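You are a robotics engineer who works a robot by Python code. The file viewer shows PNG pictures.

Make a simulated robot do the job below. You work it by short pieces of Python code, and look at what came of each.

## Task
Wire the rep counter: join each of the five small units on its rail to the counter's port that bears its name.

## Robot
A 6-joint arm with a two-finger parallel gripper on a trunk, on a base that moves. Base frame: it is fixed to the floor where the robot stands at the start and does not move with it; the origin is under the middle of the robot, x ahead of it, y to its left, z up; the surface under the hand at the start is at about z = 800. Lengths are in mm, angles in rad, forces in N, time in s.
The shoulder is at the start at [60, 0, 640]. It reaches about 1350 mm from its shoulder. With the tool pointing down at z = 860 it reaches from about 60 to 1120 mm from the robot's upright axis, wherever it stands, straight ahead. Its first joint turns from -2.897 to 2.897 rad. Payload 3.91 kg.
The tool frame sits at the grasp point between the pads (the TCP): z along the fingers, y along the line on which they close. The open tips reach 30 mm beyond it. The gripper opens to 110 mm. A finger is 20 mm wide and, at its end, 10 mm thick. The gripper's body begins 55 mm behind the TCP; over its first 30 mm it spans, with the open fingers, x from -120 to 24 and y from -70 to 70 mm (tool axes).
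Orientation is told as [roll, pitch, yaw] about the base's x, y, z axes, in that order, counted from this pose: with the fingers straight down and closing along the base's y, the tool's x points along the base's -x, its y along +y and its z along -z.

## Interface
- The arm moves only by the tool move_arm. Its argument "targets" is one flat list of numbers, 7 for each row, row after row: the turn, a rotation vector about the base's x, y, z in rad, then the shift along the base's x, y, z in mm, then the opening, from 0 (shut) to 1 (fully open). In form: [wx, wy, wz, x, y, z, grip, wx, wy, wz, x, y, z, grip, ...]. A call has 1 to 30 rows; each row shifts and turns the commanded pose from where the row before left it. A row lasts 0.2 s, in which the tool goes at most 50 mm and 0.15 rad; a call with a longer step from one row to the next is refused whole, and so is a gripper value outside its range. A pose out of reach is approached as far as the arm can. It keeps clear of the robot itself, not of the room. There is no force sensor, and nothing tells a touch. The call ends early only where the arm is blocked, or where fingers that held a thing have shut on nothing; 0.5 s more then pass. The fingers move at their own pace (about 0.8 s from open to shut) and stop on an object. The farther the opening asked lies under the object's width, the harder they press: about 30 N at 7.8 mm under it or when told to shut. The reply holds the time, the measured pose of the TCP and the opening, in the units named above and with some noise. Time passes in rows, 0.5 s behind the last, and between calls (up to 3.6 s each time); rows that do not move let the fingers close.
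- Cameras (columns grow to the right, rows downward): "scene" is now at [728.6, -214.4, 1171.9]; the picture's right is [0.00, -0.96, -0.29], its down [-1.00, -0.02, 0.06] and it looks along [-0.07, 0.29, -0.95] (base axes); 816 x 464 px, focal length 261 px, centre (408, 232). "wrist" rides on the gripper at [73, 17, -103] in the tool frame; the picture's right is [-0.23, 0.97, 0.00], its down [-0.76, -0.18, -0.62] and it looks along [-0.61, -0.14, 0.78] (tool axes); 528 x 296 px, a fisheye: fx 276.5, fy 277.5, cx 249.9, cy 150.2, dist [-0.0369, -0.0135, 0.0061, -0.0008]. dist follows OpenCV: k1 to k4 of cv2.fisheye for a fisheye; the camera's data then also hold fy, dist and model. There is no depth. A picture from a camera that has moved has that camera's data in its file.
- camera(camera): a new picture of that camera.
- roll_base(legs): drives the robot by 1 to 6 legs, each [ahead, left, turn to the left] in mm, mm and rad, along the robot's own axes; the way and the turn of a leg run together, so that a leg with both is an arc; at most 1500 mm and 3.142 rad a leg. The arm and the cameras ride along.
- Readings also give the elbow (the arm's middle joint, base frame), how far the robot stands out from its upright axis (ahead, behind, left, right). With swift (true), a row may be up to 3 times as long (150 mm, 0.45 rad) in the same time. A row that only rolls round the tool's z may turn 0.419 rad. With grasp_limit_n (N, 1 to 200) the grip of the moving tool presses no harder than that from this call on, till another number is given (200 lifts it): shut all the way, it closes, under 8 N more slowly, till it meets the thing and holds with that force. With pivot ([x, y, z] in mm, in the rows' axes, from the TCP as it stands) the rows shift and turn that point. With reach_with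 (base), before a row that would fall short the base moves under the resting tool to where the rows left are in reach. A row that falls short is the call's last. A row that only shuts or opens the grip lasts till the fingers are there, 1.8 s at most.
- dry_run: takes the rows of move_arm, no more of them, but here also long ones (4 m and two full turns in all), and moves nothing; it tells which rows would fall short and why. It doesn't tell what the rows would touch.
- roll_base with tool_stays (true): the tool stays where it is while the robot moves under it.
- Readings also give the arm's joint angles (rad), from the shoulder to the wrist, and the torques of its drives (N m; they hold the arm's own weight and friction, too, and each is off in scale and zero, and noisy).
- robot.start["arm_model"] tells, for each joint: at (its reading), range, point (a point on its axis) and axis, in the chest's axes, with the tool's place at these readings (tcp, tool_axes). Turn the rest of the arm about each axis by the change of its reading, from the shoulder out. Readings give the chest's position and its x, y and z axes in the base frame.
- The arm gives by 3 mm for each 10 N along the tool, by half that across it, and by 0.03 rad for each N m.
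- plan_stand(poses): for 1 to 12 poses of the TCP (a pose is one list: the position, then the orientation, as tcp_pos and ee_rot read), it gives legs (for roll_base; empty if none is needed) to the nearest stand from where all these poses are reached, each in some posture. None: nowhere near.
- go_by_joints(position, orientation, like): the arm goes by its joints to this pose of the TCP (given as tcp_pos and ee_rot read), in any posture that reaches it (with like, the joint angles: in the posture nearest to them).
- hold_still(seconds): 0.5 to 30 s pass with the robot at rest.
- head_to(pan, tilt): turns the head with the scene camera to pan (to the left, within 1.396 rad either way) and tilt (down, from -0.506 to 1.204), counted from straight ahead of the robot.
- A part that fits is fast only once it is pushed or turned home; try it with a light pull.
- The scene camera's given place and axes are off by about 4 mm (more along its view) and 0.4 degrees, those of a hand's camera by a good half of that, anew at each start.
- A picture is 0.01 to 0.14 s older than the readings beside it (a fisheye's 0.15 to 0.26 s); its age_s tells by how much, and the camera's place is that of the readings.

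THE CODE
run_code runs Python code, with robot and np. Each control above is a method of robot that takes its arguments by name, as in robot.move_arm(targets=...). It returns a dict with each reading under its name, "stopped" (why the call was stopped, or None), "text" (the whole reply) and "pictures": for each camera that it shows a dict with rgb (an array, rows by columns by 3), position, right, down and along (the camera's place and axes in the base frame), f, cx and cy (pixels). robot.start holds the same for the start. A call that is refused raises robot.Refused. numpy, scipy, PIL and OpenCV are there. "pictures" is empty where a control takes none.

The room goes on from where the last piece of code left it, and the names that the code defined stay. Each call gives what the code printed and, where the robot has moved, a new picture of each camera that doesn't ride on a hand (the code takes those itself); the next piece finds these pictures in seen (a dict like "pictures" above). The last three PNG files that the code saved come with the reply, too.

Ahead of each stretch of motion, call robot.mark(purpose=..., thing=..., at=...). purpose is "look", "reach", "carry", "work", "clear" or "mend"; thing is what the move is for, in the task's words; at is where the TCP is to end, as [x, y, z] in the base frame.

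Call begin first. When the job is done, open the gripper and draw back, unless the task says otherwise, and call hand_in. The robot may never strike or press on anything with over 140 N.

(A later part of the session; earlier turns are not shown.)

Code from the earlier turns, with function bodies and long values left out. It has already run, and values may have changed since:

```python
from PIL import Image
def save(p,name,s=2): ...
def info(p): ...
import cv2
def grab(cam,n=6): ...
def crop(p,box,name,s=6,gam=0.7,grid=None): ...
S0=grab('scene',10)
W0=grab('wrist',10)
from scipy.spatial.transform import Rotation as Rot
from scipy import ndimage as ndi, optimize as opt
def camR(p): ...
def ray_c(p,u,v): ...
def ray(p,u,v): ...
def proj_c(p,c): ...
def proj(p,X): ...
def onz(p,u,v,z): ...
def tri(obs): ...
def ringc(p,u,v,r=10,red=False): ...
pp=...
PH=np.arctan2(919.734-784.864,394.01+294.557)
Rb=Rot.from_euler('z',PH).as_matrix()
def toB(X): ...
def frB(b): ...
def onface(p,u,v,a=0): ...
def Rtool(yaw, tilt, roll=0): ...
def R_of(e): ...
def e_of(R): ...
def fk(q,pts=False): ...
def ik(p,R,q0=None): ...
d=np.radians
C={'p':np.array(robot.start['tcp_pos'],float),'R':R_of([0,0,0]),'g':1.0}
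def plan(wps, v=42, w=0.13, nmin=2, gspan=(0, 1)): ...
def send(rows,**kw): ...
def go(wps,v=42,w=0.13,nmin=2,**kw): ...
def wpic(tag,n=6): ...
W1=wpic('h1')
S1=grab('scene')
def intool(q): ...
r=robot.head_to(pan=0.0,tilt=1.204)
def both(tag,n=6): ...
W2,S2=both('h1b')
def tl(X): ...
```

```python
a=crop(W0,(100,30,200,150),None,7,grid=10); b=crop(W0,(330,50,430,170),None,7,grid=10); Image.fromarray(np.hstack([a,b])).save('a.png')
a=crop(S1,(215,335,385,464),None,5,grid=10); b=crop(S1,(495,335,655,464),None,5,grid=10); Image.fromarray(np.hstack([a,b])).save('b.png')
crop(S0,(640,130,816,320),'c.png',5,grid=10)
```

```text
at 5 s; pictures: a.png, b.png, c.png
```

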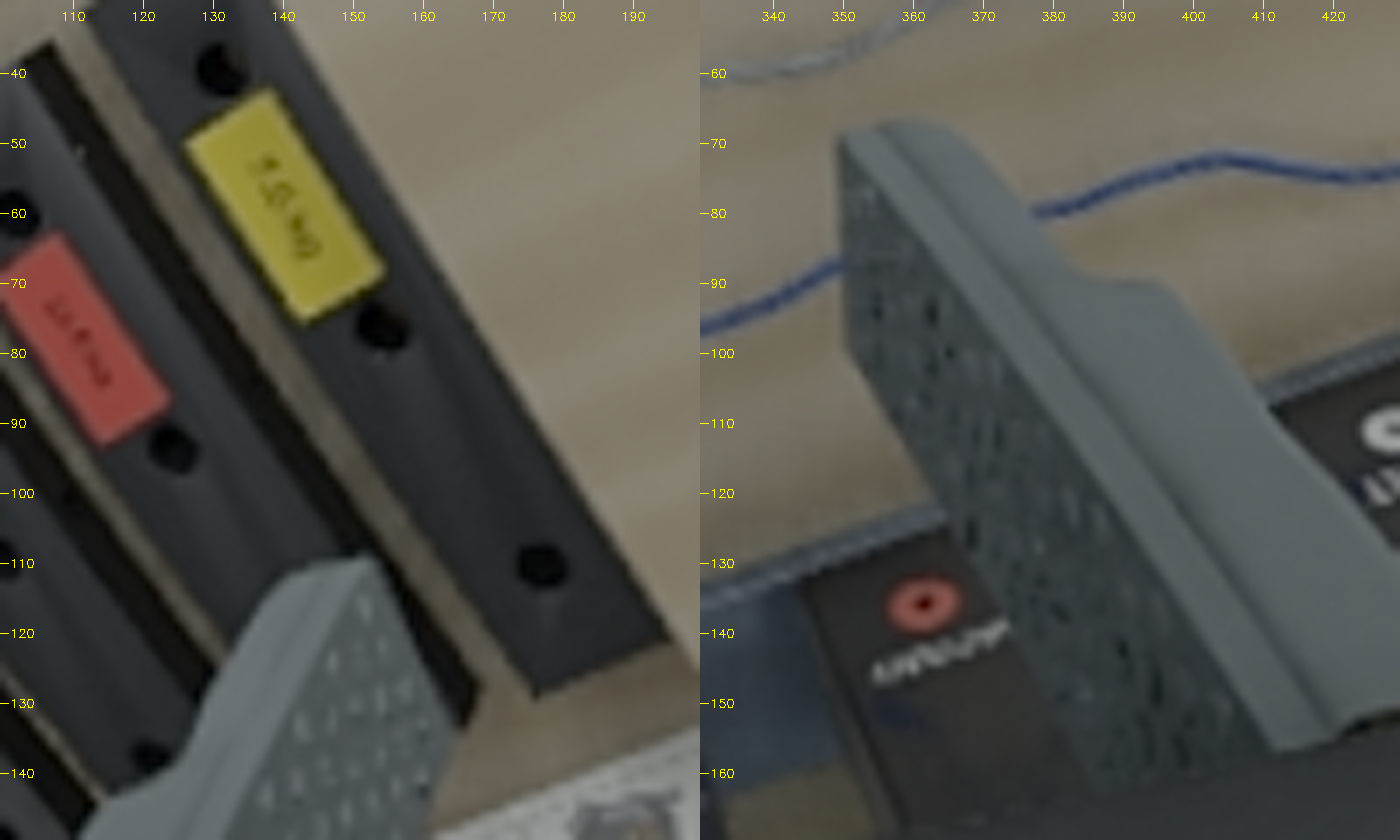

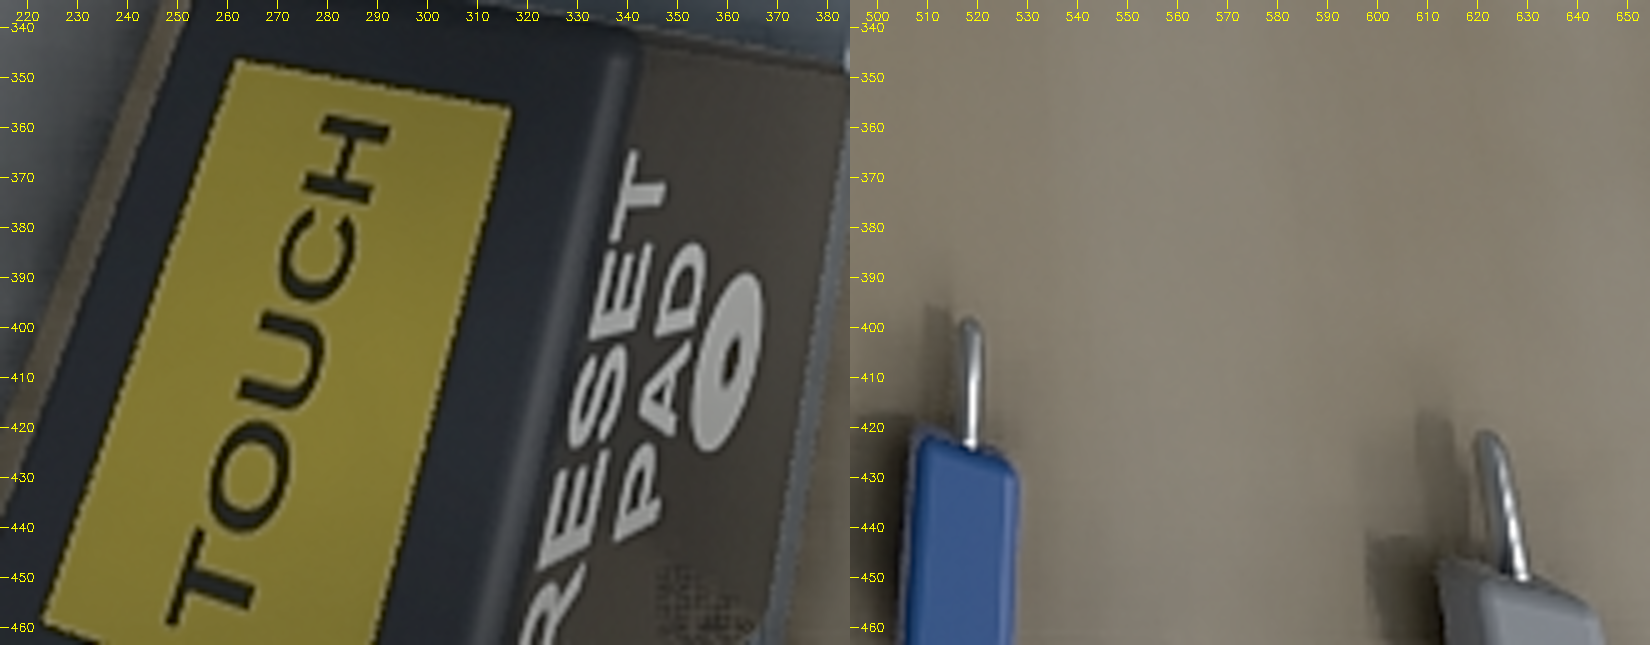

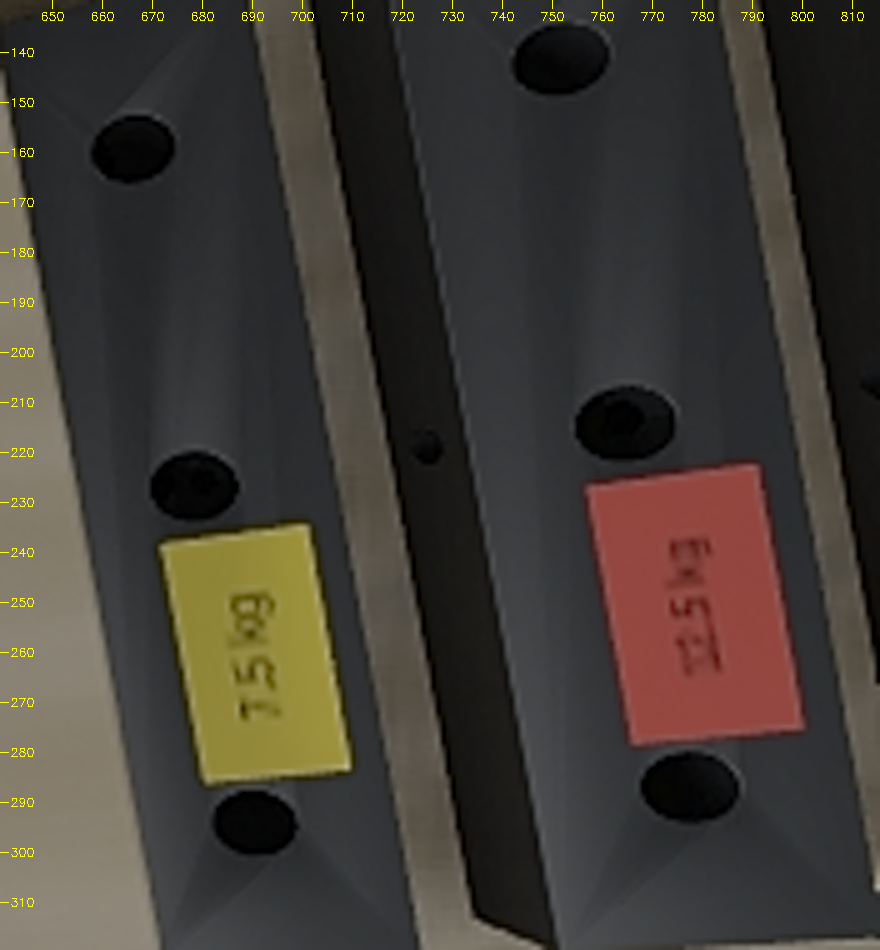

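```python
def darkc(p,u,v,r=12):
    a=p['f32']; x0=max(0,int(u-r));y0=max(0,int(v-r)); s=6
    g=cv2.resize(a[y0:y0+2*r+1,x0:x0+2*r+1].mean(2),None,fx=s,fy=s,interpolation=cv2.INTER_CUBIC)
    cx=int((u-x0+.5)*s); cy=int((v-y0+.5)*s); lo=np.median(g[cy-8:cy+8,cx-8:cx+8]); hi=np.median(np.r_[g[0],g[-1],g[:,0],g[:,-1]])
    m=ndi.binary_opening(g<(hi+lo)/2,iterations=5); l,n=ndi.label(m); yy,xx=np.nonzero(l==l[cy,cx])
    o=((xx.mean()+.5)/s-.5+x0,(yy.mean()+.5)/s-.5+y0)
    if np.hypot(o[0]-u,o[1]-v)>2: print('dark far',u,v,o); return (u,v)
    return o
OBS=[]  # view, cam, name, u, v, sigma
def add(view,cam,name,uv,s=0.4): OBS.append((view,cam,name,float(uv[0]),float(uv[1]),s))
for k,(a,b) in pp.items():
    red='BAT' in k
    add(0,'SA',k,ringc(S0,*a,r=13 if k=='uRES' else 10,red=red),0.6 if k=='uTOP' else .3); add(0,'W',k,ringc(W0,*b,r=7,red=red),0.6 if k=='uTOP' else .3)
add(0,'SA','cBEEP',ringc(S0,323.5,126.3),.3); add(0,'SA','cTOP',ringc(S0,353.7,115.5),.4)
add(1,'SB','uRES',(318.3,221.3),.3); add(1,'W','uRES',(371.8,26.8),.3); add(1,'SA','uRES',(360.2,406.3),.4); add(1,'SB','uBOT',(304,393.2),.4)
for n,o in {'T1':{(1,'SB'):(192,160),(1,'W'):(436.7,83.3),(1,'SA'):(261.5,346)},'T2':{(1,'SB'):(256.7,163.3),(1,'W'):(399.3,88.8),(1,'SA'):(317,355.7)},'T3':{(1,'SB'):(248.3,266.6),(1,'W'):(417.4,44.8),(0,'SA'):(546.8,11.3)},'T4':{(1,'SB'):(184,259.5),(1,'W'):(458.5,43.2),(1,'SA'):(222.8,459.2)},
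 'Y1':{(0,'SA'):(671.3,238),(0,'W'):(154.7,68.5)},'Y2':{(0,'SA'):(701.3,234),(0,'W'):(143,75.8),(1,'W'):(161.8,86)},'Y3':{(0,'SA'):(710,283.3),(0,'W'):(125.8,49.8),(1,'W'):(125.7,97.8)},'Y4':{(0,'SA'):(680.2,286.4),(0,'W'):(138,42)},
 'R1':{(0,'SA'):(756.4,226.6),(0,'W'):(124.2,87),(1,'W'):(176.3,103.5)},'R2':{(0,'SA'):(791.3,222),(0,'W'):(114.3,93.6),(1,'W'):(184,112.6)},'R4':{(0,'SA'):(766,278.7),(0,'W'):(107.8,62.6),(1,'W'):(142.6,113.4)},'R3':{(0,'SA'):(800.6,275.3),(1,'W'):(151.4,121.7)},
 'tipB':{(1,'SB'):(467,212.7),(1,'W'):(248,25),(1,'SA'):(518.6,400.5)},'tipG':{(1,'SB'):(550.3,221),(1,'W'):(184.6,39.8),(1,'SA'):(622.3,423.7)},'tipY':{(1,'SB'):(760.3,301.8),(1,'W'):(58,58.7)}}.items():
    for (vw,cm),uv in o.items(): add(vw,cm,n,uv,0.5)
IM={(0,'SA'):S0,(0,'W'):W0,(1,'SA'):S1,(1,'SB'):S2,(1,'W'):W2}
for n,o in {'h1':{(0,'SA'):(666,159),(0,'W'):(177,110.3),(1,'SA'):(558.5,278),(1,'SB'):(522,110)},'h2':{(0,'SA'):(678.3,226.6),(0,'W'):(154.2,76),(1,'SA'):(674,284.5),(1,'SB'):(630,111)},'h3':{(0,'SA'):(690.5,294),(0,'W'):(131,39.2),(1,'SB'):(751.5,112)},
 'h4':{(0,'SA'):(751.5,141.3),(1,'SA'):(550.5,204.5),(1,'SB'):(529.3,20.3),(1,'W'):(239.8,92.2)},'h5':{(0,'SA'):(764.6,214),(0,'W'):(124.2,93.8),(1,'SA'):(650,203.5),(1,'SB'):(637.5,16),(1,'W'):(186,104.5)},'h6':{(0,'SA'):(777.5,287),(1,'SA'):(770.5,201.5),(1,'W'):(139.8,116.7)},'h7':{(1,'SA'):(544.5,147.3),(1,'W'):(250.3,116.7)},'h8':{(1,'SA'):(539.5,101),(1,'W'):(258.5,135.2)}}.items():
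    for (vw,cm),uv in o.items(): add(vw,cm,n,darkc(IM[vw,cm],*uv,r=7 if cm=='W' else 17) if cm!='W' else uv,0.4)
def orth(M): u,s,vt=np.linalg.svd(M); return u@vt
CAM0={'W':(np.array([73,17,-103.]),orth(np.mean([intool(q)[1].T for q in (W0,W1,W2)],0))),'SA':(np.mean([intool(q)[0] for q in (S0,S1)],0),orth(np.mean([intool(q)[1].T for q in (S0,S1)],0)))}
CAM0['SB']=(intool(S2)[0]+CAM0['SA'][0]-intool(S1)[0],orth(CAM0['SA'][1]@intool(S1)[1]@intool(S2)[1].T))
INTR={'W':{k:W0[k] for k in('f','fy','cx','cy','dist','model')},'SA':{k:S0[k] for k in('f','cx','cy')}}; INTR['SB']=INTR['SA']
VIEWS={0:(np.array([625,-240,1130.3]),W0['CR']),1:(W2['Cp'],W2['CR'])}
FOBS=[('SB',(-1,-1,38.9),(556,275.6),.7),('SB',(1,-1,38.9),(541,318),1.2),('SB',(-1,1,38.9),(429,261.5),.7),('W',(1,-1,38.9),(209.7,94.5),.7),('W',(-1,-1,38.9),(219.7,122),1.5),('W',(1,1,38.9),(285,78.6),.7),('W',(1,-1,110.2),(152.3,108.7),.7),('W',(-1,-1,110.2),(164.8,134),1.5),('W',(1,1,110.2),(348.8,68.6),.7),('W',(-1,1,110.2),(350,98.7),1.2)]
PORTS=['uTOP','uBEEP','uBAT','cBOT','cRES','cBEEP','cTOP','cBAT','uBOT','uRES']
CAM={k:v for k,v in CAM0.items()}; LM={}; VP=dict(VIEWS)
def mk(cam,p,R,c=None):
    t,Rc=(c or CAM)[cam]; M=R@Rc; return dict(INTR[cam],position=p+R@t,right=M[:,0],down=M[:,1],along=M[:,2])
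rv=lambda w: Rot.from_rotvec(w).as_matrix()
def BA(verbose=True):
    global CAM,FING,PLANE
    names=sorted({o[2] for o in OBS}); vs=sorted({o[0] for o in OBS})
    for n in names:
        if n not in LM:
            ob=[(mk(o[1],*VIEWS[o[0]]),o[3],o[4]) for o in OBS if o[2]==n]
            LM[n]=tri(ob)[0] if len(ob)>1 else frB(onface(*ob[0]))
    grp={}
    for o in OBS: grp.setdefault((o[0],o[1]),[]).append(o)
    grp={k:(np.array([names.index(o[2]) for o in v]),np.array([o[3:5] for o in v]),np.array([o[5] for o in v])) for k,v in grp.items()}
    nv=len(vs); N0=26
    def unpack(x):
        c={}
        for k,e in (('W',x[0:6]),('SA',x[6:12]),('SB',x[6:12]+x[12:18])):
            t,Rc=CAM0[k]; c[k]=(t+Rc@e[:3],Rc@rv(e[3:]/100))
        V={v:(VIEWS[v][0]+x[N0+6*i:N0+6*i+3],rv(x[N0+6*i+3:N0+6*i+6]/100)@VIEWS[v][1]) for i,v in enumerate(vs)}
        return c,V,x[N0+6*nv:].reshape(-1,3)
    sig=np.r_[[2.5,2.5,3.5],[.5]*3,[4,4,6],[.8]*3,[.4]*3,[.15]*3,[.7,.4,.5],[20,20,20,.15,1],np.tile([.7,.7,.7,.25,.25,.25],nv)]
    pi=[names.index(n) for n in PORTS]
    def res(x,det=False):
        c,V,L=unpack(x); out=[];D={}
        for (v,cm),(ii,uv,s) in grp.items():
            e=proj(mk(cm,*V[v],c),L[ii])-uv; out.append((e/s[:,None]).ravel()); D[v,cm]=[(names[i],ee.round(1).tolist()) for i,ee in zip(ii,e) if np.abs(ee).max()>0.8],np.sqrt((e**2).mean()).round(2)
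        fe=[]
        for cm,(sx,sy,w),uv,s in FOBS:
            e=proj(mk(cm,np.zeros(3),np.eye(3),c),[sx*(9.7+x[18]),sy*(w/2+x[20]),30+x[19]])-uv; out.append(e/s); fe.append(e)
        B=toB(L[pi]); out.append((B[:,0]-x[21]-x[22]*B[:,1]/100)/0.4); out.append((B[:,2]-35-x[23]-x[24]*B[:,1]/100)/np.array([1.5 if n[0]=='u' else .1 for n in PORTS]))
        out.append(x[:N0+6*nv]/sig)
        if det: return D,np.array(fe)
        return np.concatenate(out)
    x0=np.r_[np.zeros(N0+6*nv),np.concatenate([LM[n] for n in names])]
    s=opt.least_squares(res,x0,loss='soft_l1',f_scale=2.5); c,V,L=unpack(s.x); CAM=c; VP.update(V); FING=s.x[18:21]; PLANE=s.x[21:25]
    for n,l in zip(names,L): LM[n]=l
    sd=np.sqrt(np.diag(np.linalg.inv(s.jac.T@s.jac)))
    if verbose:
        print('cost',s.cost,len(s.fun)-len(s.x)); print('W',s.x[:6],sd[:6]); print('S',s.x[6:12],s.x[12:18],sd[6:12]); print('fing',FING,'plane',PLANE)
        for i,v in enumerate(vs): print('view',v,s.x[N0+6*i:N0+6*i+3]@Rb,s.x[N0+6*i+3:N0+6*i+6]@Rb)
        D,fe=res(s.x,True); print(D); print(fe.round(1).tolist())
        for n in names:
            if n in PORTS or n.startswith('tip') or n[0]=='T': print(n,toB(LM[n]),sd[N0+6*nv+3*names.index(n):][:3])
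BA()
```

```text
cost 16.30262150861169 121
W [-0.365  1.408  1.941 -0.571  0.318 -0.025] [0.385 0.49  0.6   0.235 0.213 0.214]
S [ 0.14   0.952 -2.637 -0.184 -0.242 -0.15 ] [-0.165  0.061 -0.25   0.05   0.043  0.034] [0.393 0.461 0.514 0.246 0.203 0.211]
fing [-0.17  -0.049  0.889] plane [-3.708 -0.158  7.779 -0.076]
view 0 [-0.099 -0.285  0.057] [ 0.133 -0.059  0.093]
view 1 [ 0.104  0.285 -0.066] [-0.004  0.073 -0.172]
{(0, 'SA'): ([], np.float64(0.1)), (0, 'W'): ([], np.float64(0.15)), (1, 'SB'): ([], np.float64(0.15)), (1, 'W'): ([], np.float64(0.21)), (1, 'SA'): ([], np.float64(0.14))}
[[-0.3, -0.4], [-0.3, -0.7], [-0.1, 0.4], [-0.1, -0.1], [-0.2, 1.1], [-0.8, 0.3], [-0.2, 0.3], [-0.4, 1.0], [0.1, -0.3], [0.6, 0.2]]
T1 [  45.377 -339.356   85.698] [1.044 0.895 1.041]
T2 [   8.337 -339.429   86.266] [0.91  0.835 0.993]
T3 [   8.638 -289.199   85.456] [0.896 0.81  0.952]
T4 [  44.882 -288.829   85.731] [0.975 0.879 0.981]
cBAT [  -3.426 -103.893   42.863] [1.032 1.048 1.281]
cBEEP [-3.697 -3.424 42.782] [1.177 1.395 1.31 ]
cBOT [-3.913 97.429 42.702] [1.357 1.788 1.354]
cRES [-3.824 47.065 42.739] [1.262 1.561 1.33 ]
cTOP [ -3.583 -53.673  42.821] [1.108 1.276 1.295]
tipB [ -97.394 -330.14     4.345] [0.781 0.786 1.196]
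tipG [-154.463 -328.446    4.132] [0.784 0.764 1.217]
tipY [-279.318 -288.141    4.724] [1.282 0.864 1.452]
uBAT [ -4.038 198.451  42.262] [1.571 2.465 1.668]
uBEEP [ -4.197 289.339  42.19 ] [1.767 3.11  1.785]
uBOT [  -3.295 -204.306   43.141] [0.901 0.881 1.126]
uRES [  -3.348 -314.389   43.745] [0.859 0.819 0.988]
uTOP [ -4.266 369.266  42.39 ] [1.996 4.066 1.968]
at 5 s; pictures: none, as the robot has not moved
```

```python
from scipy.spatial import ConvexHull
SG=np.array([[x,y,z] for x in (0,1) for y in (-1,1) for z in (-1,1)],float)
def boxpts(dim,r):
    L,W,H=dim; return np.c_[np.where(SG[:,0]>0,-r,-L+r),SG[:,1]*(W/2-r),SG[:,2]*(H/2-r)]
def hitbox(o,X,lo,hi):  # segment o->X hits box
    dd=X-o; dd=np.where(np.abs(dd)<1e-9,1e-9,dd); t1=(np.array(lo)-o)/dd; t2=(np.array(hi)-o)/dd
    tn=np.minimum(t1,t2).max(-1); tf=np.maximum(t1,t2).min(-1); return (tn<tf)&(tn<1)&(tf>0)
def silh(cpos,dim,r=1.0):
    # edges (i,j) of the inner box on the outline, seen from cpos (plug frame)
    P=boxpts(dim,r); ax=P.mean(0)-cpos; ax/=np.linalg.norm(ax); e1=np.cross(ax,[.3,.5,.81]); e1/=np.linalg.norm(e1); e2=np.cross(ax,e1)
    D=P-cpos; h=ConvexHull(np.c_[D@e1/(D@ax),D@e2/(D@ax)]).vertices
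    out=[]
    for i,j in zip(h,np.roll(h,-1)):
        n=max(3,int(np.linalg.norm(P[i]-P[j])/0.9)); out+=[(i,j,t) for t in np.linspace(0.04,.96,n)]
    return np.array(out)
def silpts(S,cpos,dim,r=1.0):
    P=boxpts(dim,r); A=P[S[:,0].astype(int)];B=P[S[:,1].astype(int)]; X=A+(B-A)*S[:,2:3]
    n=np.cross(B-A,X-cpos); n/=np.linalg.norm(n,axis=1)[:,None]; n*=np.sign(((X-P.mean(0))*n).sum(1))[:,None]
    return X+r*n,n
def pinpts(cpos,pl,pr):
    xs=np.arange(1.5,pl-1.5,0.6); X=np.c_[xs,0*xs,0*xs]; n=np.cross([1,0,0],X-cpos); n/=np.linalg.norm(n,axis=1)[:,None]
    return np.r_[X+pr*n,X-pr*n],np.r_[n,-n]
def edge_search(img,uv,nn,rng):
    ts=np.arange(-rng-1,rng+1.01,0.25); Q=uv[:,None,:]+nn[:,None,:]*ts[None,:,None]
    pr=np.stack([ndi.map_coordinates(img[...,c],[Q[...,1],Q[...,0]],order=1,mode='nearest') for c in range(3)],-1)
    g=np.linalg.norm(ndi.gaussian_filter1d(pr,2.6,axis=1,order=1,mode='nearest'),axis=-1)*4
    gg=g.copy(); gg[:,:4]=0; gg[:,-4:]=0; k=gg.argmax(1); i=np.arange(len(k))
    k=np.clip(k,1,len(ts)-2); a,b,c=g[i,k-1],g[i,k],g[i,k+1]; ok=(b>=a)&(b>=c)
    t=ts[k]+0.25*np.clip(0.5*(a-c)/(a-2*b+c-1e-9),-1,1)
    return t,np.where(ok,b,0)
DIM=np.array([28,11,14.]); PIN={'j':(14,1.75),'r':(9.5,2.75)}
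def fitplug(views,p0,R0_,sig,kind='j',dim=None,dsig=1e-3,fing=None,rngs=(4,3,2,1.5,1.5),usepin=True,draw=None,xmax=99):
    # views: list of (cam dict, image); fing=(p,R,width) of the tool in the same frame
    dim=np.array(DIM if dim is None else dim,float); x=np.zeros(9); sg=np.r_[sig,np.ones(3)*dsig]
    def pose(x): return p0+R0_@x[:3],R0_@rv(x[3:6]/57.3),dim+x[6:]
    def model(x,cam,S):
        p,R,dm=pose(x); c=(np.array(cam['position'])-p)@R; X,n=silpts(S,c,dm)
        if usepin: X2,n2=pinpts(c,*PIN[kind]); X=np.r_[X,X2]; n=np.r_[n,n2]
        return X,n,p,R,c,dm
    for rng in rngs:
        data=[]
        for cam,img in views:
            p,R,dm=pose(x); S=silh((np.array(cam['position'])-p)@R,dm); X,n,p,R,c,dm=model(x,cam,S); isb=np.arange(len(X))<len(S)
            Xw=X@R.T+p; uv=proj(cam,Xw); nn=proj(cam,Xw+.1*n@R.T)-uv
            P=boxpts(dm,1.); T=np.r_[P[S[:,1].astype(int)]-P[S[:,0].astype(int)],np.tile([1.,0,0],(len(X)-len(S),1))]; tt=proj(cam,Xw+.01*T@R.T)-uv; tt/=np.linalg.norm(tt,axis=1)[:,None]; nn-=tt*(nn*tt).sum(1)[:,None]; nn/=np.linalg.norm(nn,axis=1)[:,None]
            ok=(uv[:,0]>2)&(uv[:,1]>2)&(uv[:,0]<img.shape[1]-3)&(uv[:,1]<img.shape[0]-3)&(X[:,0]<xmax)
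            ok&=~hitbox(c,X,[-dm[0]-10,-4,-4],[-dm[0],4,4]); pr=PIN[kind][1]+.5
            ok&=~(isb&hitbox(c,X,[0.3,-pr,-pr],[PIN[kind][0],pr,pr])); ok&=~(~isb&hitbox(c,X,[-dm[0],-dm[1]/2-.7,-dm[2]/2-.7],[.7,dm[1]/2+.7,dm[2]/2+.7]))
            if fing is not None:
                o=(np.array(cam['position'])-fing[0])@fing[1]; Xt=(Xw-fing[0])@fing[1]; w=fing[2]/2-.3
                ok&=~hitbox(o,Xt,[-10.7,w,-55],[10.7,w+12,30.7])&~hitbox(o,Xt,[-10.7,-w-12,-55],[10.7,-w,30.7])
            t,g=edge_search(img,uv,nn,rng); ok&=g>5
            data.append((cam,S,ok,uv+nn*t[:,None],nn,np.where(isb,1,.7)))
        def res(x):
            out=[]
            for cam,S,ok,tg,nn,w in data:
                X,n,p,R,c,dm=model(x,cam,S); e=(((proj(cam,X@R.T+p)-tg)*nn).sum(1))[ok]; k=rng/3.5
                out.append(w[ok]*np.sign(e)*k*np.sqrt(np.log1p((e/k)**2))/0.8)
            return np.r_[np.concatenate(out),x/sg]
        s=opt.least_squares(res,x,x_scale=np.minimum(sg,1)); x=s.x
    p,R,dm=pose(x)
    if draw is not None:
        for (cam,S,ok,tg,nn,w),(_,img) in zip(data,views):
            X=model(x,cam,S)[0]; uv=proj(cam,np.r_[X,[[PIN[kind][0],0,0]]]@R.T+p); draw.append(overlay(img,uv,np.r_[ok,True]))
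    return p,R,dm,dict(n=[int(dd[2].sum()) for dd in data],rms=round(float(np.sqrt((s.fun[:-9]**2).mean()))*.8,2),x=x.round(2))
def overlay(img,uv,ok=None,size=480,pad=10):
    c=(uv.max(0)+uv.min(0))/2; h=(uv.max(0)-uv.min(0)).max()/2+pad; s=size/(2*h)
    M=np.array([[s,0,size/2-s*c[0]],[0,s,size/2-s*c[1]]]); a=cv2.warpAffine(img,M,(size,size),flags=cv2.INTER_CUBIC)
    a=(np.clip(a/255,0,1)**.7*255).astype(np.uint8).copy()
    for i,q in enumerate(uv@M[:,:2].T+M[:,2]): cv2.circle(a,(int(round(q[0])),int(round(q[1]))),1,(0,255,255) if ok is None or ok[i] else (255,0,255),-1)
    return a
def sheet(ims,name,cols=3):
    ims=list(ims)
    cols=min(cols,len(ims))
    while len(ims)%cols: ims.append(np.zeros_like(ims[0]))
    Image.fromarray(np.vstack([np.hstack(ims[i:i+cols]) for i in range(0,len(ims),cols)])).save(name)
def Rz(deg): return Rot.from_euler('z',PH+d(deg)).as_matrix()
def yprB(R): return Rot.from_matrix(Rb.T@R).as_euler('ZYX',degrees=True)
vs=[(mk(c,*VP[1]),IM[1,c]['f32']) for c in ('SB','W')]; dr=[]
for n,b,yw,k in [('blue',(-95.7,-318,4.3),-97,'j'),('grey',(-154.4,-316,4.3),-90,'j'),('red',(-207,-301,4.3),-90,'r'),('yellow',(-279,-276,4.5),-90,'j')]:
    p,R,dm,inf=fitplug(vs,frB(b),Rz(yw),[5,5,5,.3,.3,10],k,dsig=3,fing=(*VP[1],40),draw=dr); print(n,toB(p),yprB(R),dm,inf)
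sheet(dr,'a.png',4)
```

```text
blue [ -96.234 -316.333    5.228] [-94.213   0.008  -0.078] [26.331 10.677 13.608] {'n': [113, 63], 'rms': 0.31, 'x': array([-1.59, -0.73,  0.93, -0.08,  0.01,  2.79, -1.67, -0.32, -0.39])}
grey [-154.388 -315.894    4.061] [-89.829   0.046   0.004] [27.717 11.119 13.149] {'n': [119, 87], 'rms': 0.28, 'x': array([-0.11,  0.01, -0.24,  0.  ,  0.05,  0.17, -0.28,  0.12, -0.85])}
red [-206.309 -300.104    5.436] [-89.622   0.018   0.011] [27.44  11.649 11.166] {'n': [99, 91], 'rms': 0.26, 'x': array([-0.9 ,  0.69,  1.14,  0.01,  0.02,  0.38, -0.56,  0.65, -2.83])}
yellow [-278.679 -276.041    5.412] [-89.325   0.007   0.006] [27.618 11.791 10.971] {'n': [123, 108], 'rms': 0.19, 'x': array([ 0.04,  0.32,  0.91,  0.01,  0.01,  0.68, -0.38,  0.79, -3.03])}
at 5 s; pictures: a.png
```

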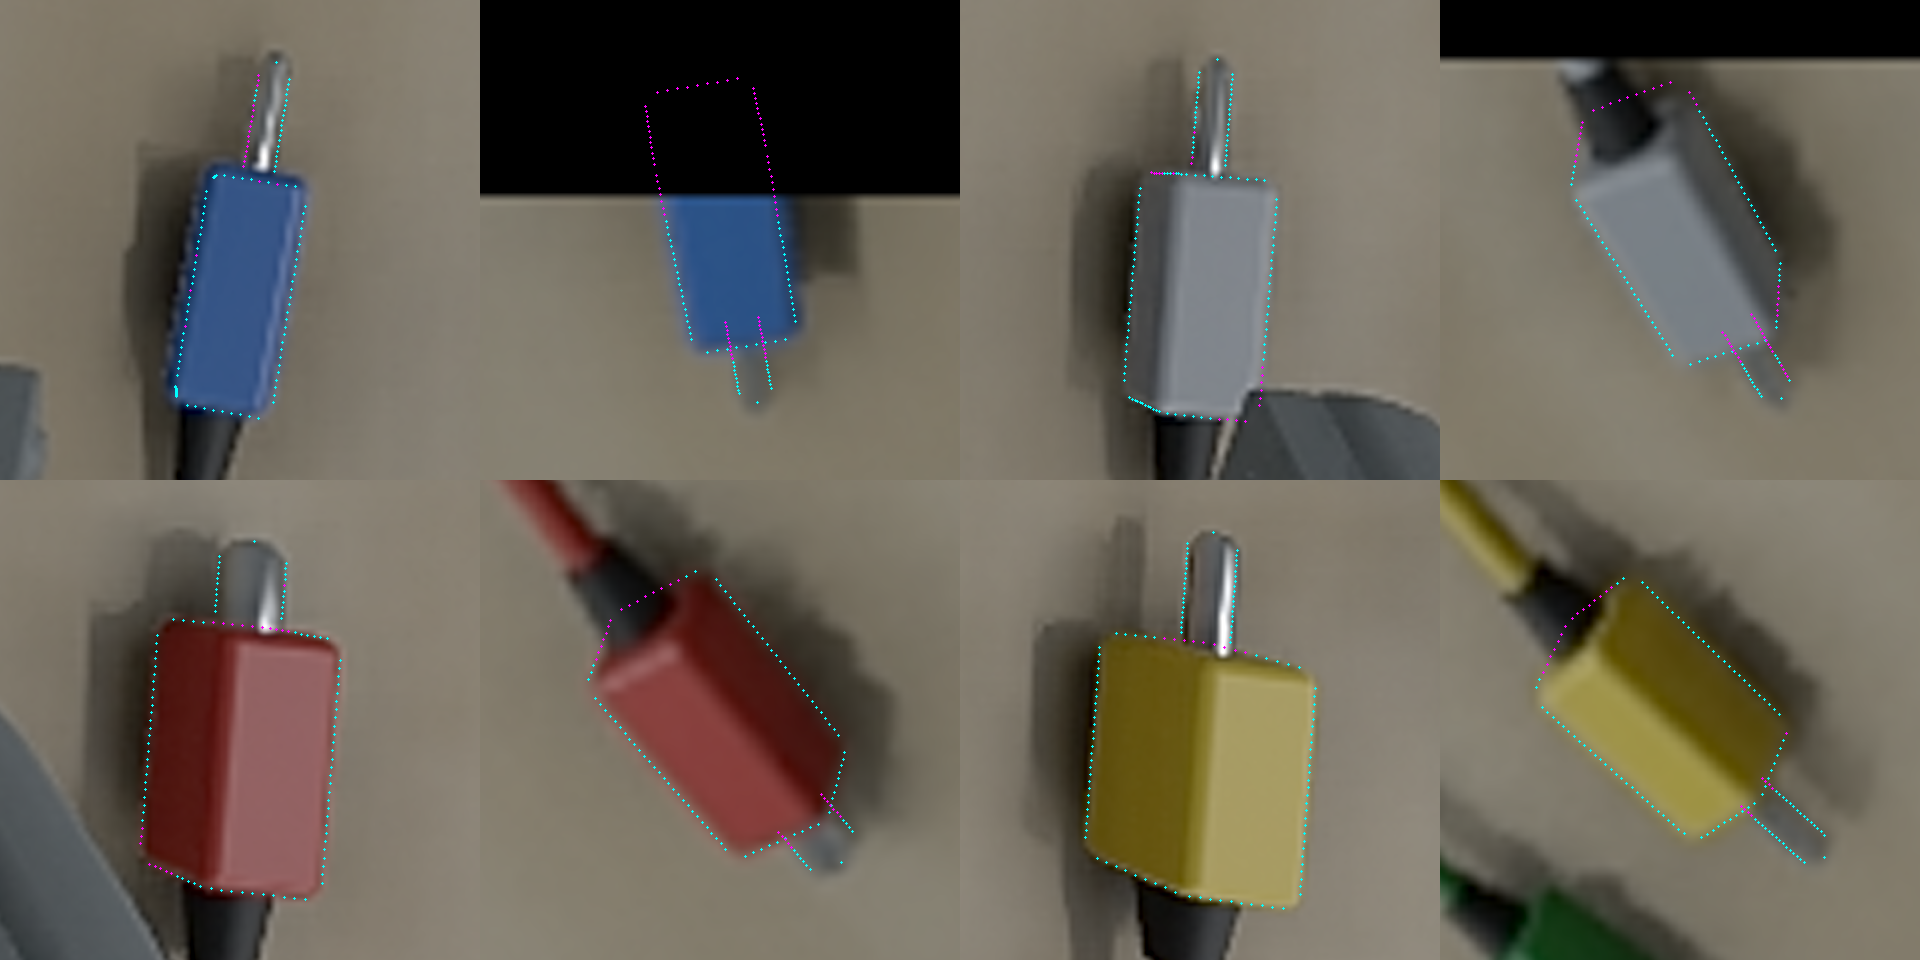

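```python
DIM=np.array([28,11.7,11.7])
def feat(img):
    s=img.sum(-1,keepdims=True)+24; return np.concatenate([(img+8)/s*330,img.mean(-1,keepdims=True)*0.9],-1).astype(np.float32)
def edge_search(img,uv,nn,rng):
    ts=np.arange(-rng-1,rng+1.01,0.25); Q=uv[:,None,:]+nn[:,None,:]*ts[None,:,None]
    pr=feat(np.stack([ndi.map_coordinates(img[...,c],[Q[...,1],Q[...,0]],order=1,mode='nearest') for c in range(3)],-1))
    g=np.linalg.norm(ndi.gaussian_filter1d(pr,2.6,axis=1,order=1,mode='nearest'),axis=-1)*4
    gg=g.copy(); gg[:,:4]=0; gg[:,-4:]=0; k=gg.argmax(1); i=np.arange(len(k))
    k=np.clip(k,1,len(ts)-2); a,b,c=g[i,k-1],g[i,k],g[i,k+1]; ok=(b>=a)&(b>=c)
    t=ts[k]+0.25*np.clip(0.5*(a-c)/(a-2*b+c-1e-9),-1,1)
    return t,np.where(ok,b,0)
dr=[]
for n,b,yw,k in [('grey',(-154.4,-316,5.3),-90,'j'),('red',(-207,-301,5.3),-90,'r'),('yellow',(-279,-276,5.5),-90,'j'),('blue',(-96,-317.5,5.3),-94,'j')]:
    p,R,dm,inf=fitplug(vs,frB(b),Rz(yw),[5,5,5,.3,.3,10],k,dsig=1,fing=(*VP[1],40),draw=dr); print(n,toB(p),yprB(R),dm,inf)
K=np.array([10,0,30.])
def grasp_pose(pf,yaw,tilt,back=19.5,below=4.0,roll=0):
    Rp=Rz(yaw)@Rot.from_euler('x',d(roll)).as_matrix(); R=Rtool(d(yaw),d(tilt),d(roll)); return pf+Rp@np.array([-back,0,-below])-R@K,R
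PB=(p,R)
pg,Rg=grasp_pose(p+Rb@np.array([1,0,0]),-91,51); print(toB(pg))
robot.mark(purpose='reach',thing='right plug of the blue lead',at=[float(x) for x in pg])
r=go([(pg+[0,0,22],Rg,0.30)]); print(r['stands out'])
W3,S3=both('pre1')
crop(W3,(0,0,528,296),'a.png',2,grid=50); crop(S3,(0,0,816,464),'b.png',2,grid=50)
def views(w,pose=None):
    pose=pose or (w['Cp'],w['CR']); return [(mk('SB',*pose),w['S']['f32']),(mk('W',*pose),w['f32'])]
dr=[]; p,R,dm,inf=fitplug(views(W3),*PB,[5,5,5,.3,.3,10],dsig=1,fing=(C['p'],C['R'],33),draw=dr,rngs=(7,5,3,2,2)); print(toB(p),yprB(R),dm,inf); sheet(dr,'c.png')
```

```text
grey [-154.178 -316.093    4.644] [-89.878   0.055   0.008] [27.803 11.641 11.888] {'n': [122, 101], 'rms': 0.26, 'x': array([ 0.09,  0.22, -0.66,  0.01,  0.05,  0.12, -0.2 , -0.06,  0.19])}
red [-206.647 -299.979    5.091] [-89.568   0.      0.012] [28.039 11.332 11.257] {'n': [97, 91], 'rms': 0.31, 'x': array([-1.02,  0.35, -0.21,  0.01,  0.  ,  0.43,  0.04, -0.37, -0.44])}
yellow [-278.38  -275.877    5.534] [-89.78    0.012   0.007] [27.469 12.042 11.366] {'n': [127, 110], 'rms': 0.27, 'x': array([-0.12,  0.62,  0.03,  0.01,  0.01,  0.22, -0.53,  0.34, -0.33])}
blue [ -96.076 -317.451    4.623] [-94.981   0.012   0.046] [28.214 11.661 11.888] {'n': [124, 67], 'rms': 0.25, 'x': array([-0.04, -0.08, -0.68,  0.05,  0.01, -0.98,  0.21, -0.04,  0.19])}
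[ -94.438 -280.936   27.274]
t 6.9 stopped None tcpB [ -95.6 -280.9   52. ] err [-1.1  0.1  2.7] rerr [ 0.002  0.001 -0.001] grip 33.1 q [0.164, 0.312, 0.0, 1.726, -1.023, 1.028, 1.765]
[868.0, 305.0, 305.0, 310.0]
[ -96.872 -317.691    4.388] [-95.503   0.019   0.043] [27.385 11.104 10.556] {'n': [116, 85], 'rms': 0.36, 'x': array([ 0.31, -0.77, -0.23, -0.  ,  0.01, -0.52, -0.61, -0.6 , -1.14])}
at 7 s; pictures: scene, a.png, b.png, c.png
```

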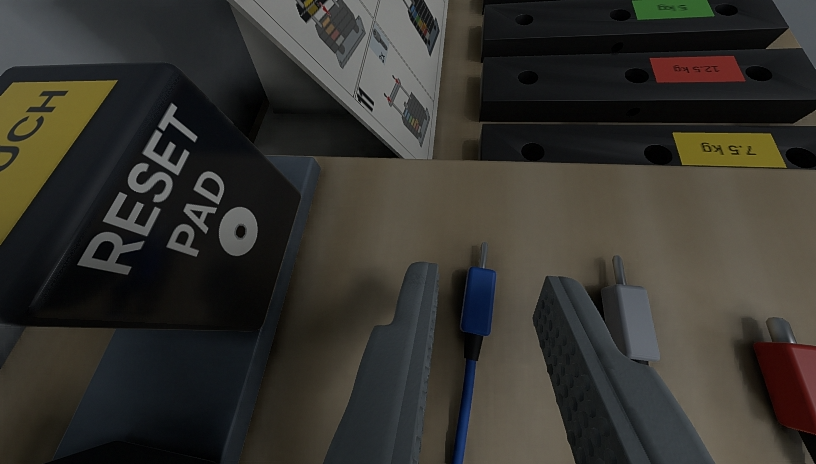

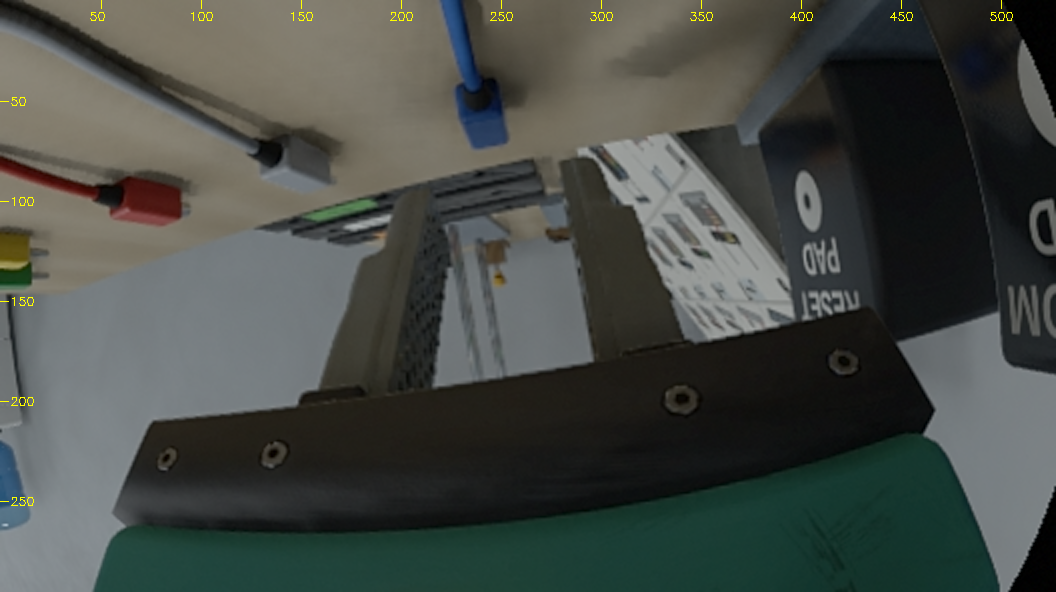

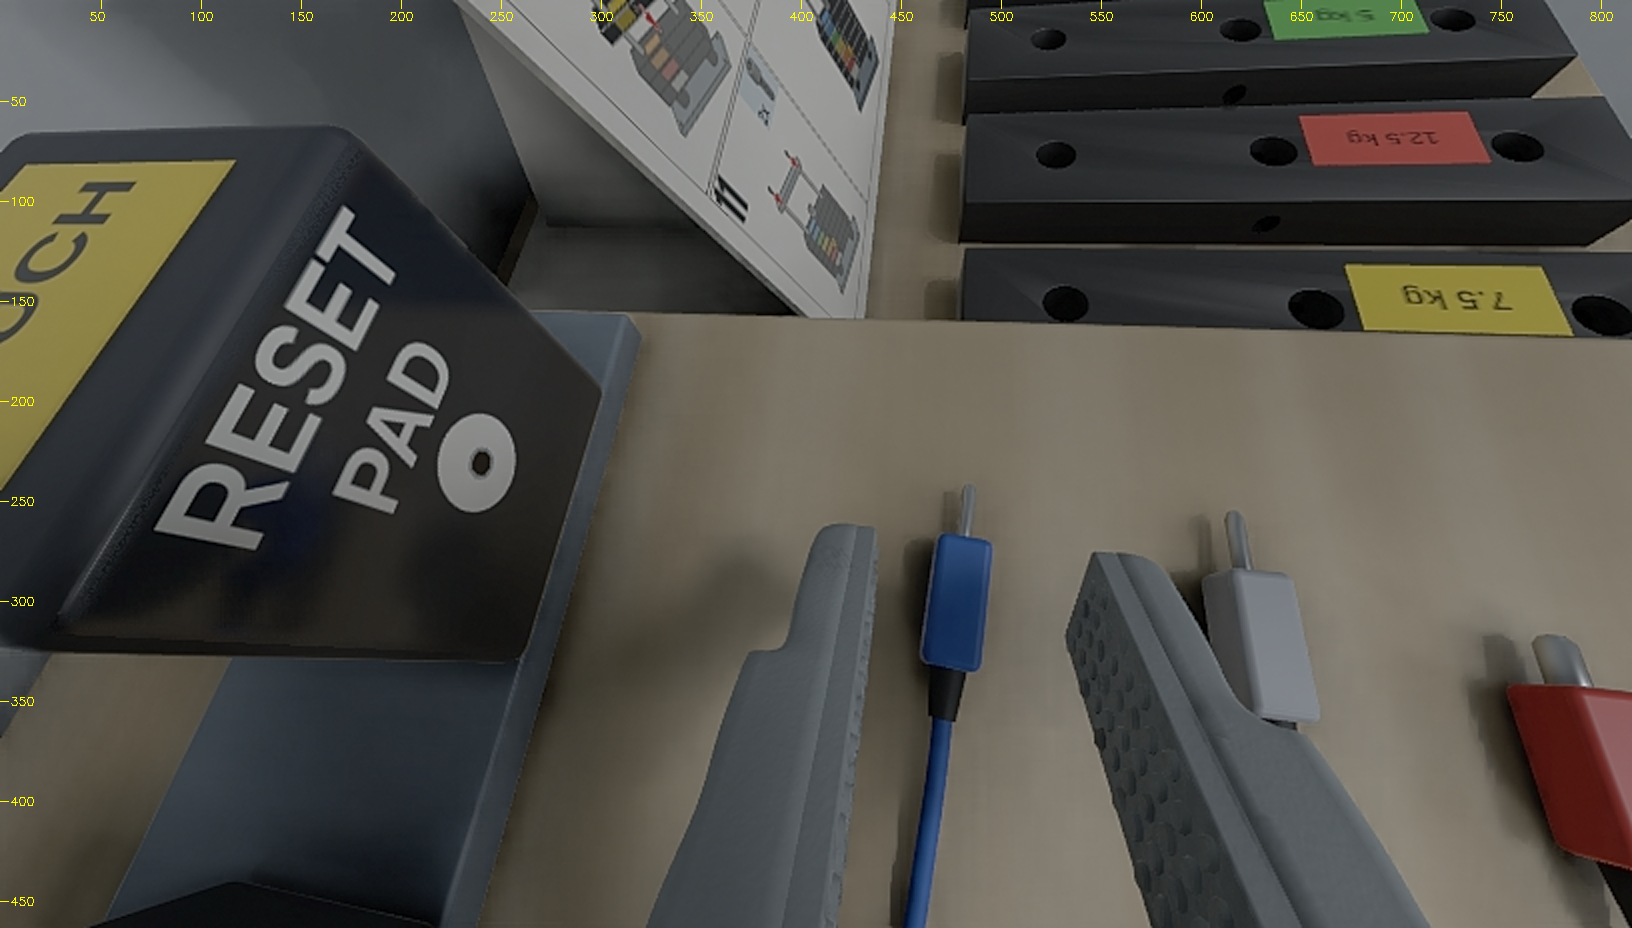

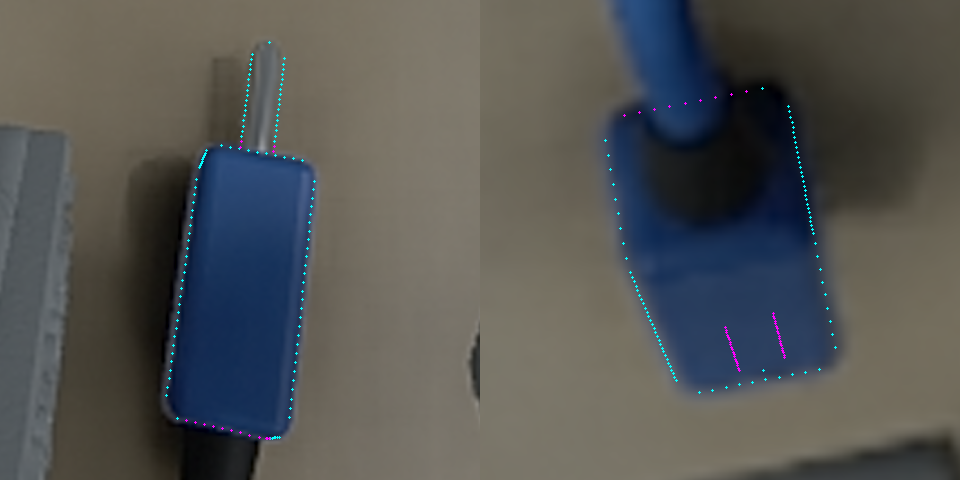

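```python
PB=(p,R)
pg,Rg=grasp_pose(p+Rb@np.array([.6,0,0]),-93,51,below=3.9)
r=go([(pg,Rg,0.30)],v=10)
W4,S4=both('g1')
dr=[]; p,R,dm,inf=fitplug(views(W4),*PB,[5,5,5,.3,.3,10],dsig=1,fing=(C['p'],C['R'],33),draw=dr,rngs=(7,5,3,2,2)); print(toB(p),yprB(R),dm,inf); sheet(dr,'c.png')
crop(W4,(0,0,528,296),'a.png',2,grid=50)
RR_=9.0
def fitring(cam,img,X0,Rf=None,fing=None,plug=None,rad=None,rngs=(6,4,2.5,2),draw=None,rsig=2):
    Rf=Rb if Rf is None else Rf; an=np.linspace(0,2*np.pi,90,endpoint=False); U=np.c_[0*an,np.cos(an),np.sin(an)]@Rf.T
    o=np.array(cam['position']); v=X0-o; v/=np.linalg.norm(v); e1=np.cross(v,[.1,.2,1]); e1/=np.linalg.norm(e1); e2=np.cross(v,e1)
    rad=rad or RR_; x=np.zeros(3); cen=lambda x:X0+x[0]*e1+x[1]*e2; pts=lambda x:cen(x)+U*(rad+x[2])
    G=img[...,0]
    for rng in rngs:
        X=pts(x); uv=proj(cam,X); tt=np.roll(uv,-1,0)-np.roll(uv,1,0); nn=np.c_[tt[:,1],-tt[:,0]]; nn/=np.linalg.norm(nn,axis=1)[:,None]; nn*=np.sign((nn*(uv-uv.mean(0))).sum(1))[:,None]
        ok=(uv[:,0]>3)&(uv[:,1]>3)&(uv[:,0]<img.shape[1]-4)&(uv[:,1]<img.shape[0]-4)
        if fing is not None:
            ot=(o-fing[0])@fing[1]; Xt=(X-fing[0])@fing[1]; w=fing[2]/2-.3
            ok&=~hitbox(ot,Xt,[-11,w,-55],[11,w+12,31])&~hitbox(ot,Xt,[-11,-w-12,-55],[11,-w,31])&~hitbox(ot,Xt,[-11,w,-55],[11,w+18,8])&~hitbox(ot,Xt,[-11,-w-18,-55],[11,-w,8])&~hitbox(ot,Xt,[-25,-62,-90],[25,62,-53])
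        if plug is not None:
            ot=(o-plug[0])@plug[1]; Xt=(X-plug[0])@plug[1]; ok&=~hitbox(ot,Xt,[-29,-6.6,-6.6],[1,6.6,6.6])&~hitbox(ot,Xt,[0,-3.3,-3.3],[15,3.3,3.3])
        ts=np.arange(-rng-1,rng+1.01,.25); Q=uv[:,None]+nn[:,None]*ts[None,:,None]; g=-4*ndi.gaussian_filter1d(ndi.map_coordinates(G,[Q[...,1],Q[...,0]],order=1,mode='nearest'),2.4,axis=1,order=1,mode='nearest')
        gg=g*(1-.3*(ts/(rng+1))**2); gg[:,:4]=-99; gg[:,-4:]=-99; k=gg.argmax(1); i=np.arange(len(k)); a,b,c=g[i,k-1],g[i,k],g[i,k+1]; t=ts[k]+.25*np.clip(.5*(a-c)/(a-2*b+c-1e-9),-1,1); ok&=(b>5)&(b>=a)&(b>=c)
        if ok.sum()<12: return None
        tg=uv+nn*t[:,None]; kk=rng/4
        def res(x):
            e=((proj(cam,pts(x))-tg)*nn).sum(1)[ok]; return np.r_[np.sign(e)*kk*np.sqrt(np.log1p((e/kk)**2))/.5,x/[10,10,rsig]]
        s=opt.least_squares(res,x); x=s.x
    if draw is not None: draw.append(overlay(img,np.r_[proj(cam,pts(x)),[proj(cam,cen(x))]],np.r_[ok,True]))
    return dict(uv=proj(cam,cen(x)),r=round(rad+x[2],2),n=int(ok.sum()),rms=round(float(np.sqrt((s.fun[:-3]**2).mean()))*.5,2),sh=x[:2].round(2))
dr=[]
for w,pose in ((W2,VP[1]),(W3,None),(W4,None)):
    for cam,img in views(w,pose): print(fitring(cam,img,LM['uRES'],draw=dr))
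sheet(dr,'b.png')
```

```text
t 8.2 stopped None tcpB [ -96.4 -280.5   29.5] err [-2.1  0.7  2.4] rerr [ 0.001  0.003 -0.   ] grip 33.1 q [0.161, 0.333, 0.0, 1.738, -1.033, 1.038, 1.817]
[ -96.584 -318.459    3.829] [-95.67   -0.08    0.013] [27.539 11.043 11.251] {'n': [114, 87], 'rms': 0.47, 'x': array([ 0.74,  0.36, -0.56, -0.03, -0.1 , -0.17, -0.46, -0.66, -0.45])}
{'uv': array([318.475, 221.359]), 'r': np.float64(9.14), 'n': 86, 'rms': 0.09, 'sh': array([-0.05,  0.05])}
{'uv': array([371.956,  26.711]), 'r': np.float64(9.08), 'n': 88, 'rms': 0.08, 'sh': array([0.03, 0.07])}
{'uv': array([239.566, 230.975]), 'r': np.float64(9.07), 'n': 89, 'rms': 0.09, 'sh': array([0.18, 1.  ])}
{'uv': array([403.546, 100.203]), 'r': np.float64(9.13), 'n': 88, 'rms': 0.08, 'sh': array([0.48, 0.81])}
{'uv': array([176.483, 210.34 ]), 'r': np.float64(9.03), 'n': 90, 'rms': 0.1, 'sh': array([0.93, 0.49])}
{'uv': array([413.868, 134.943]), 'r': np.float64(9.03), 'n': 86, 'rms': 0.09, 'sh': array([0.43, 1.46])}
at 8 s; pictures: scene, c.png, a.png, b.png
```

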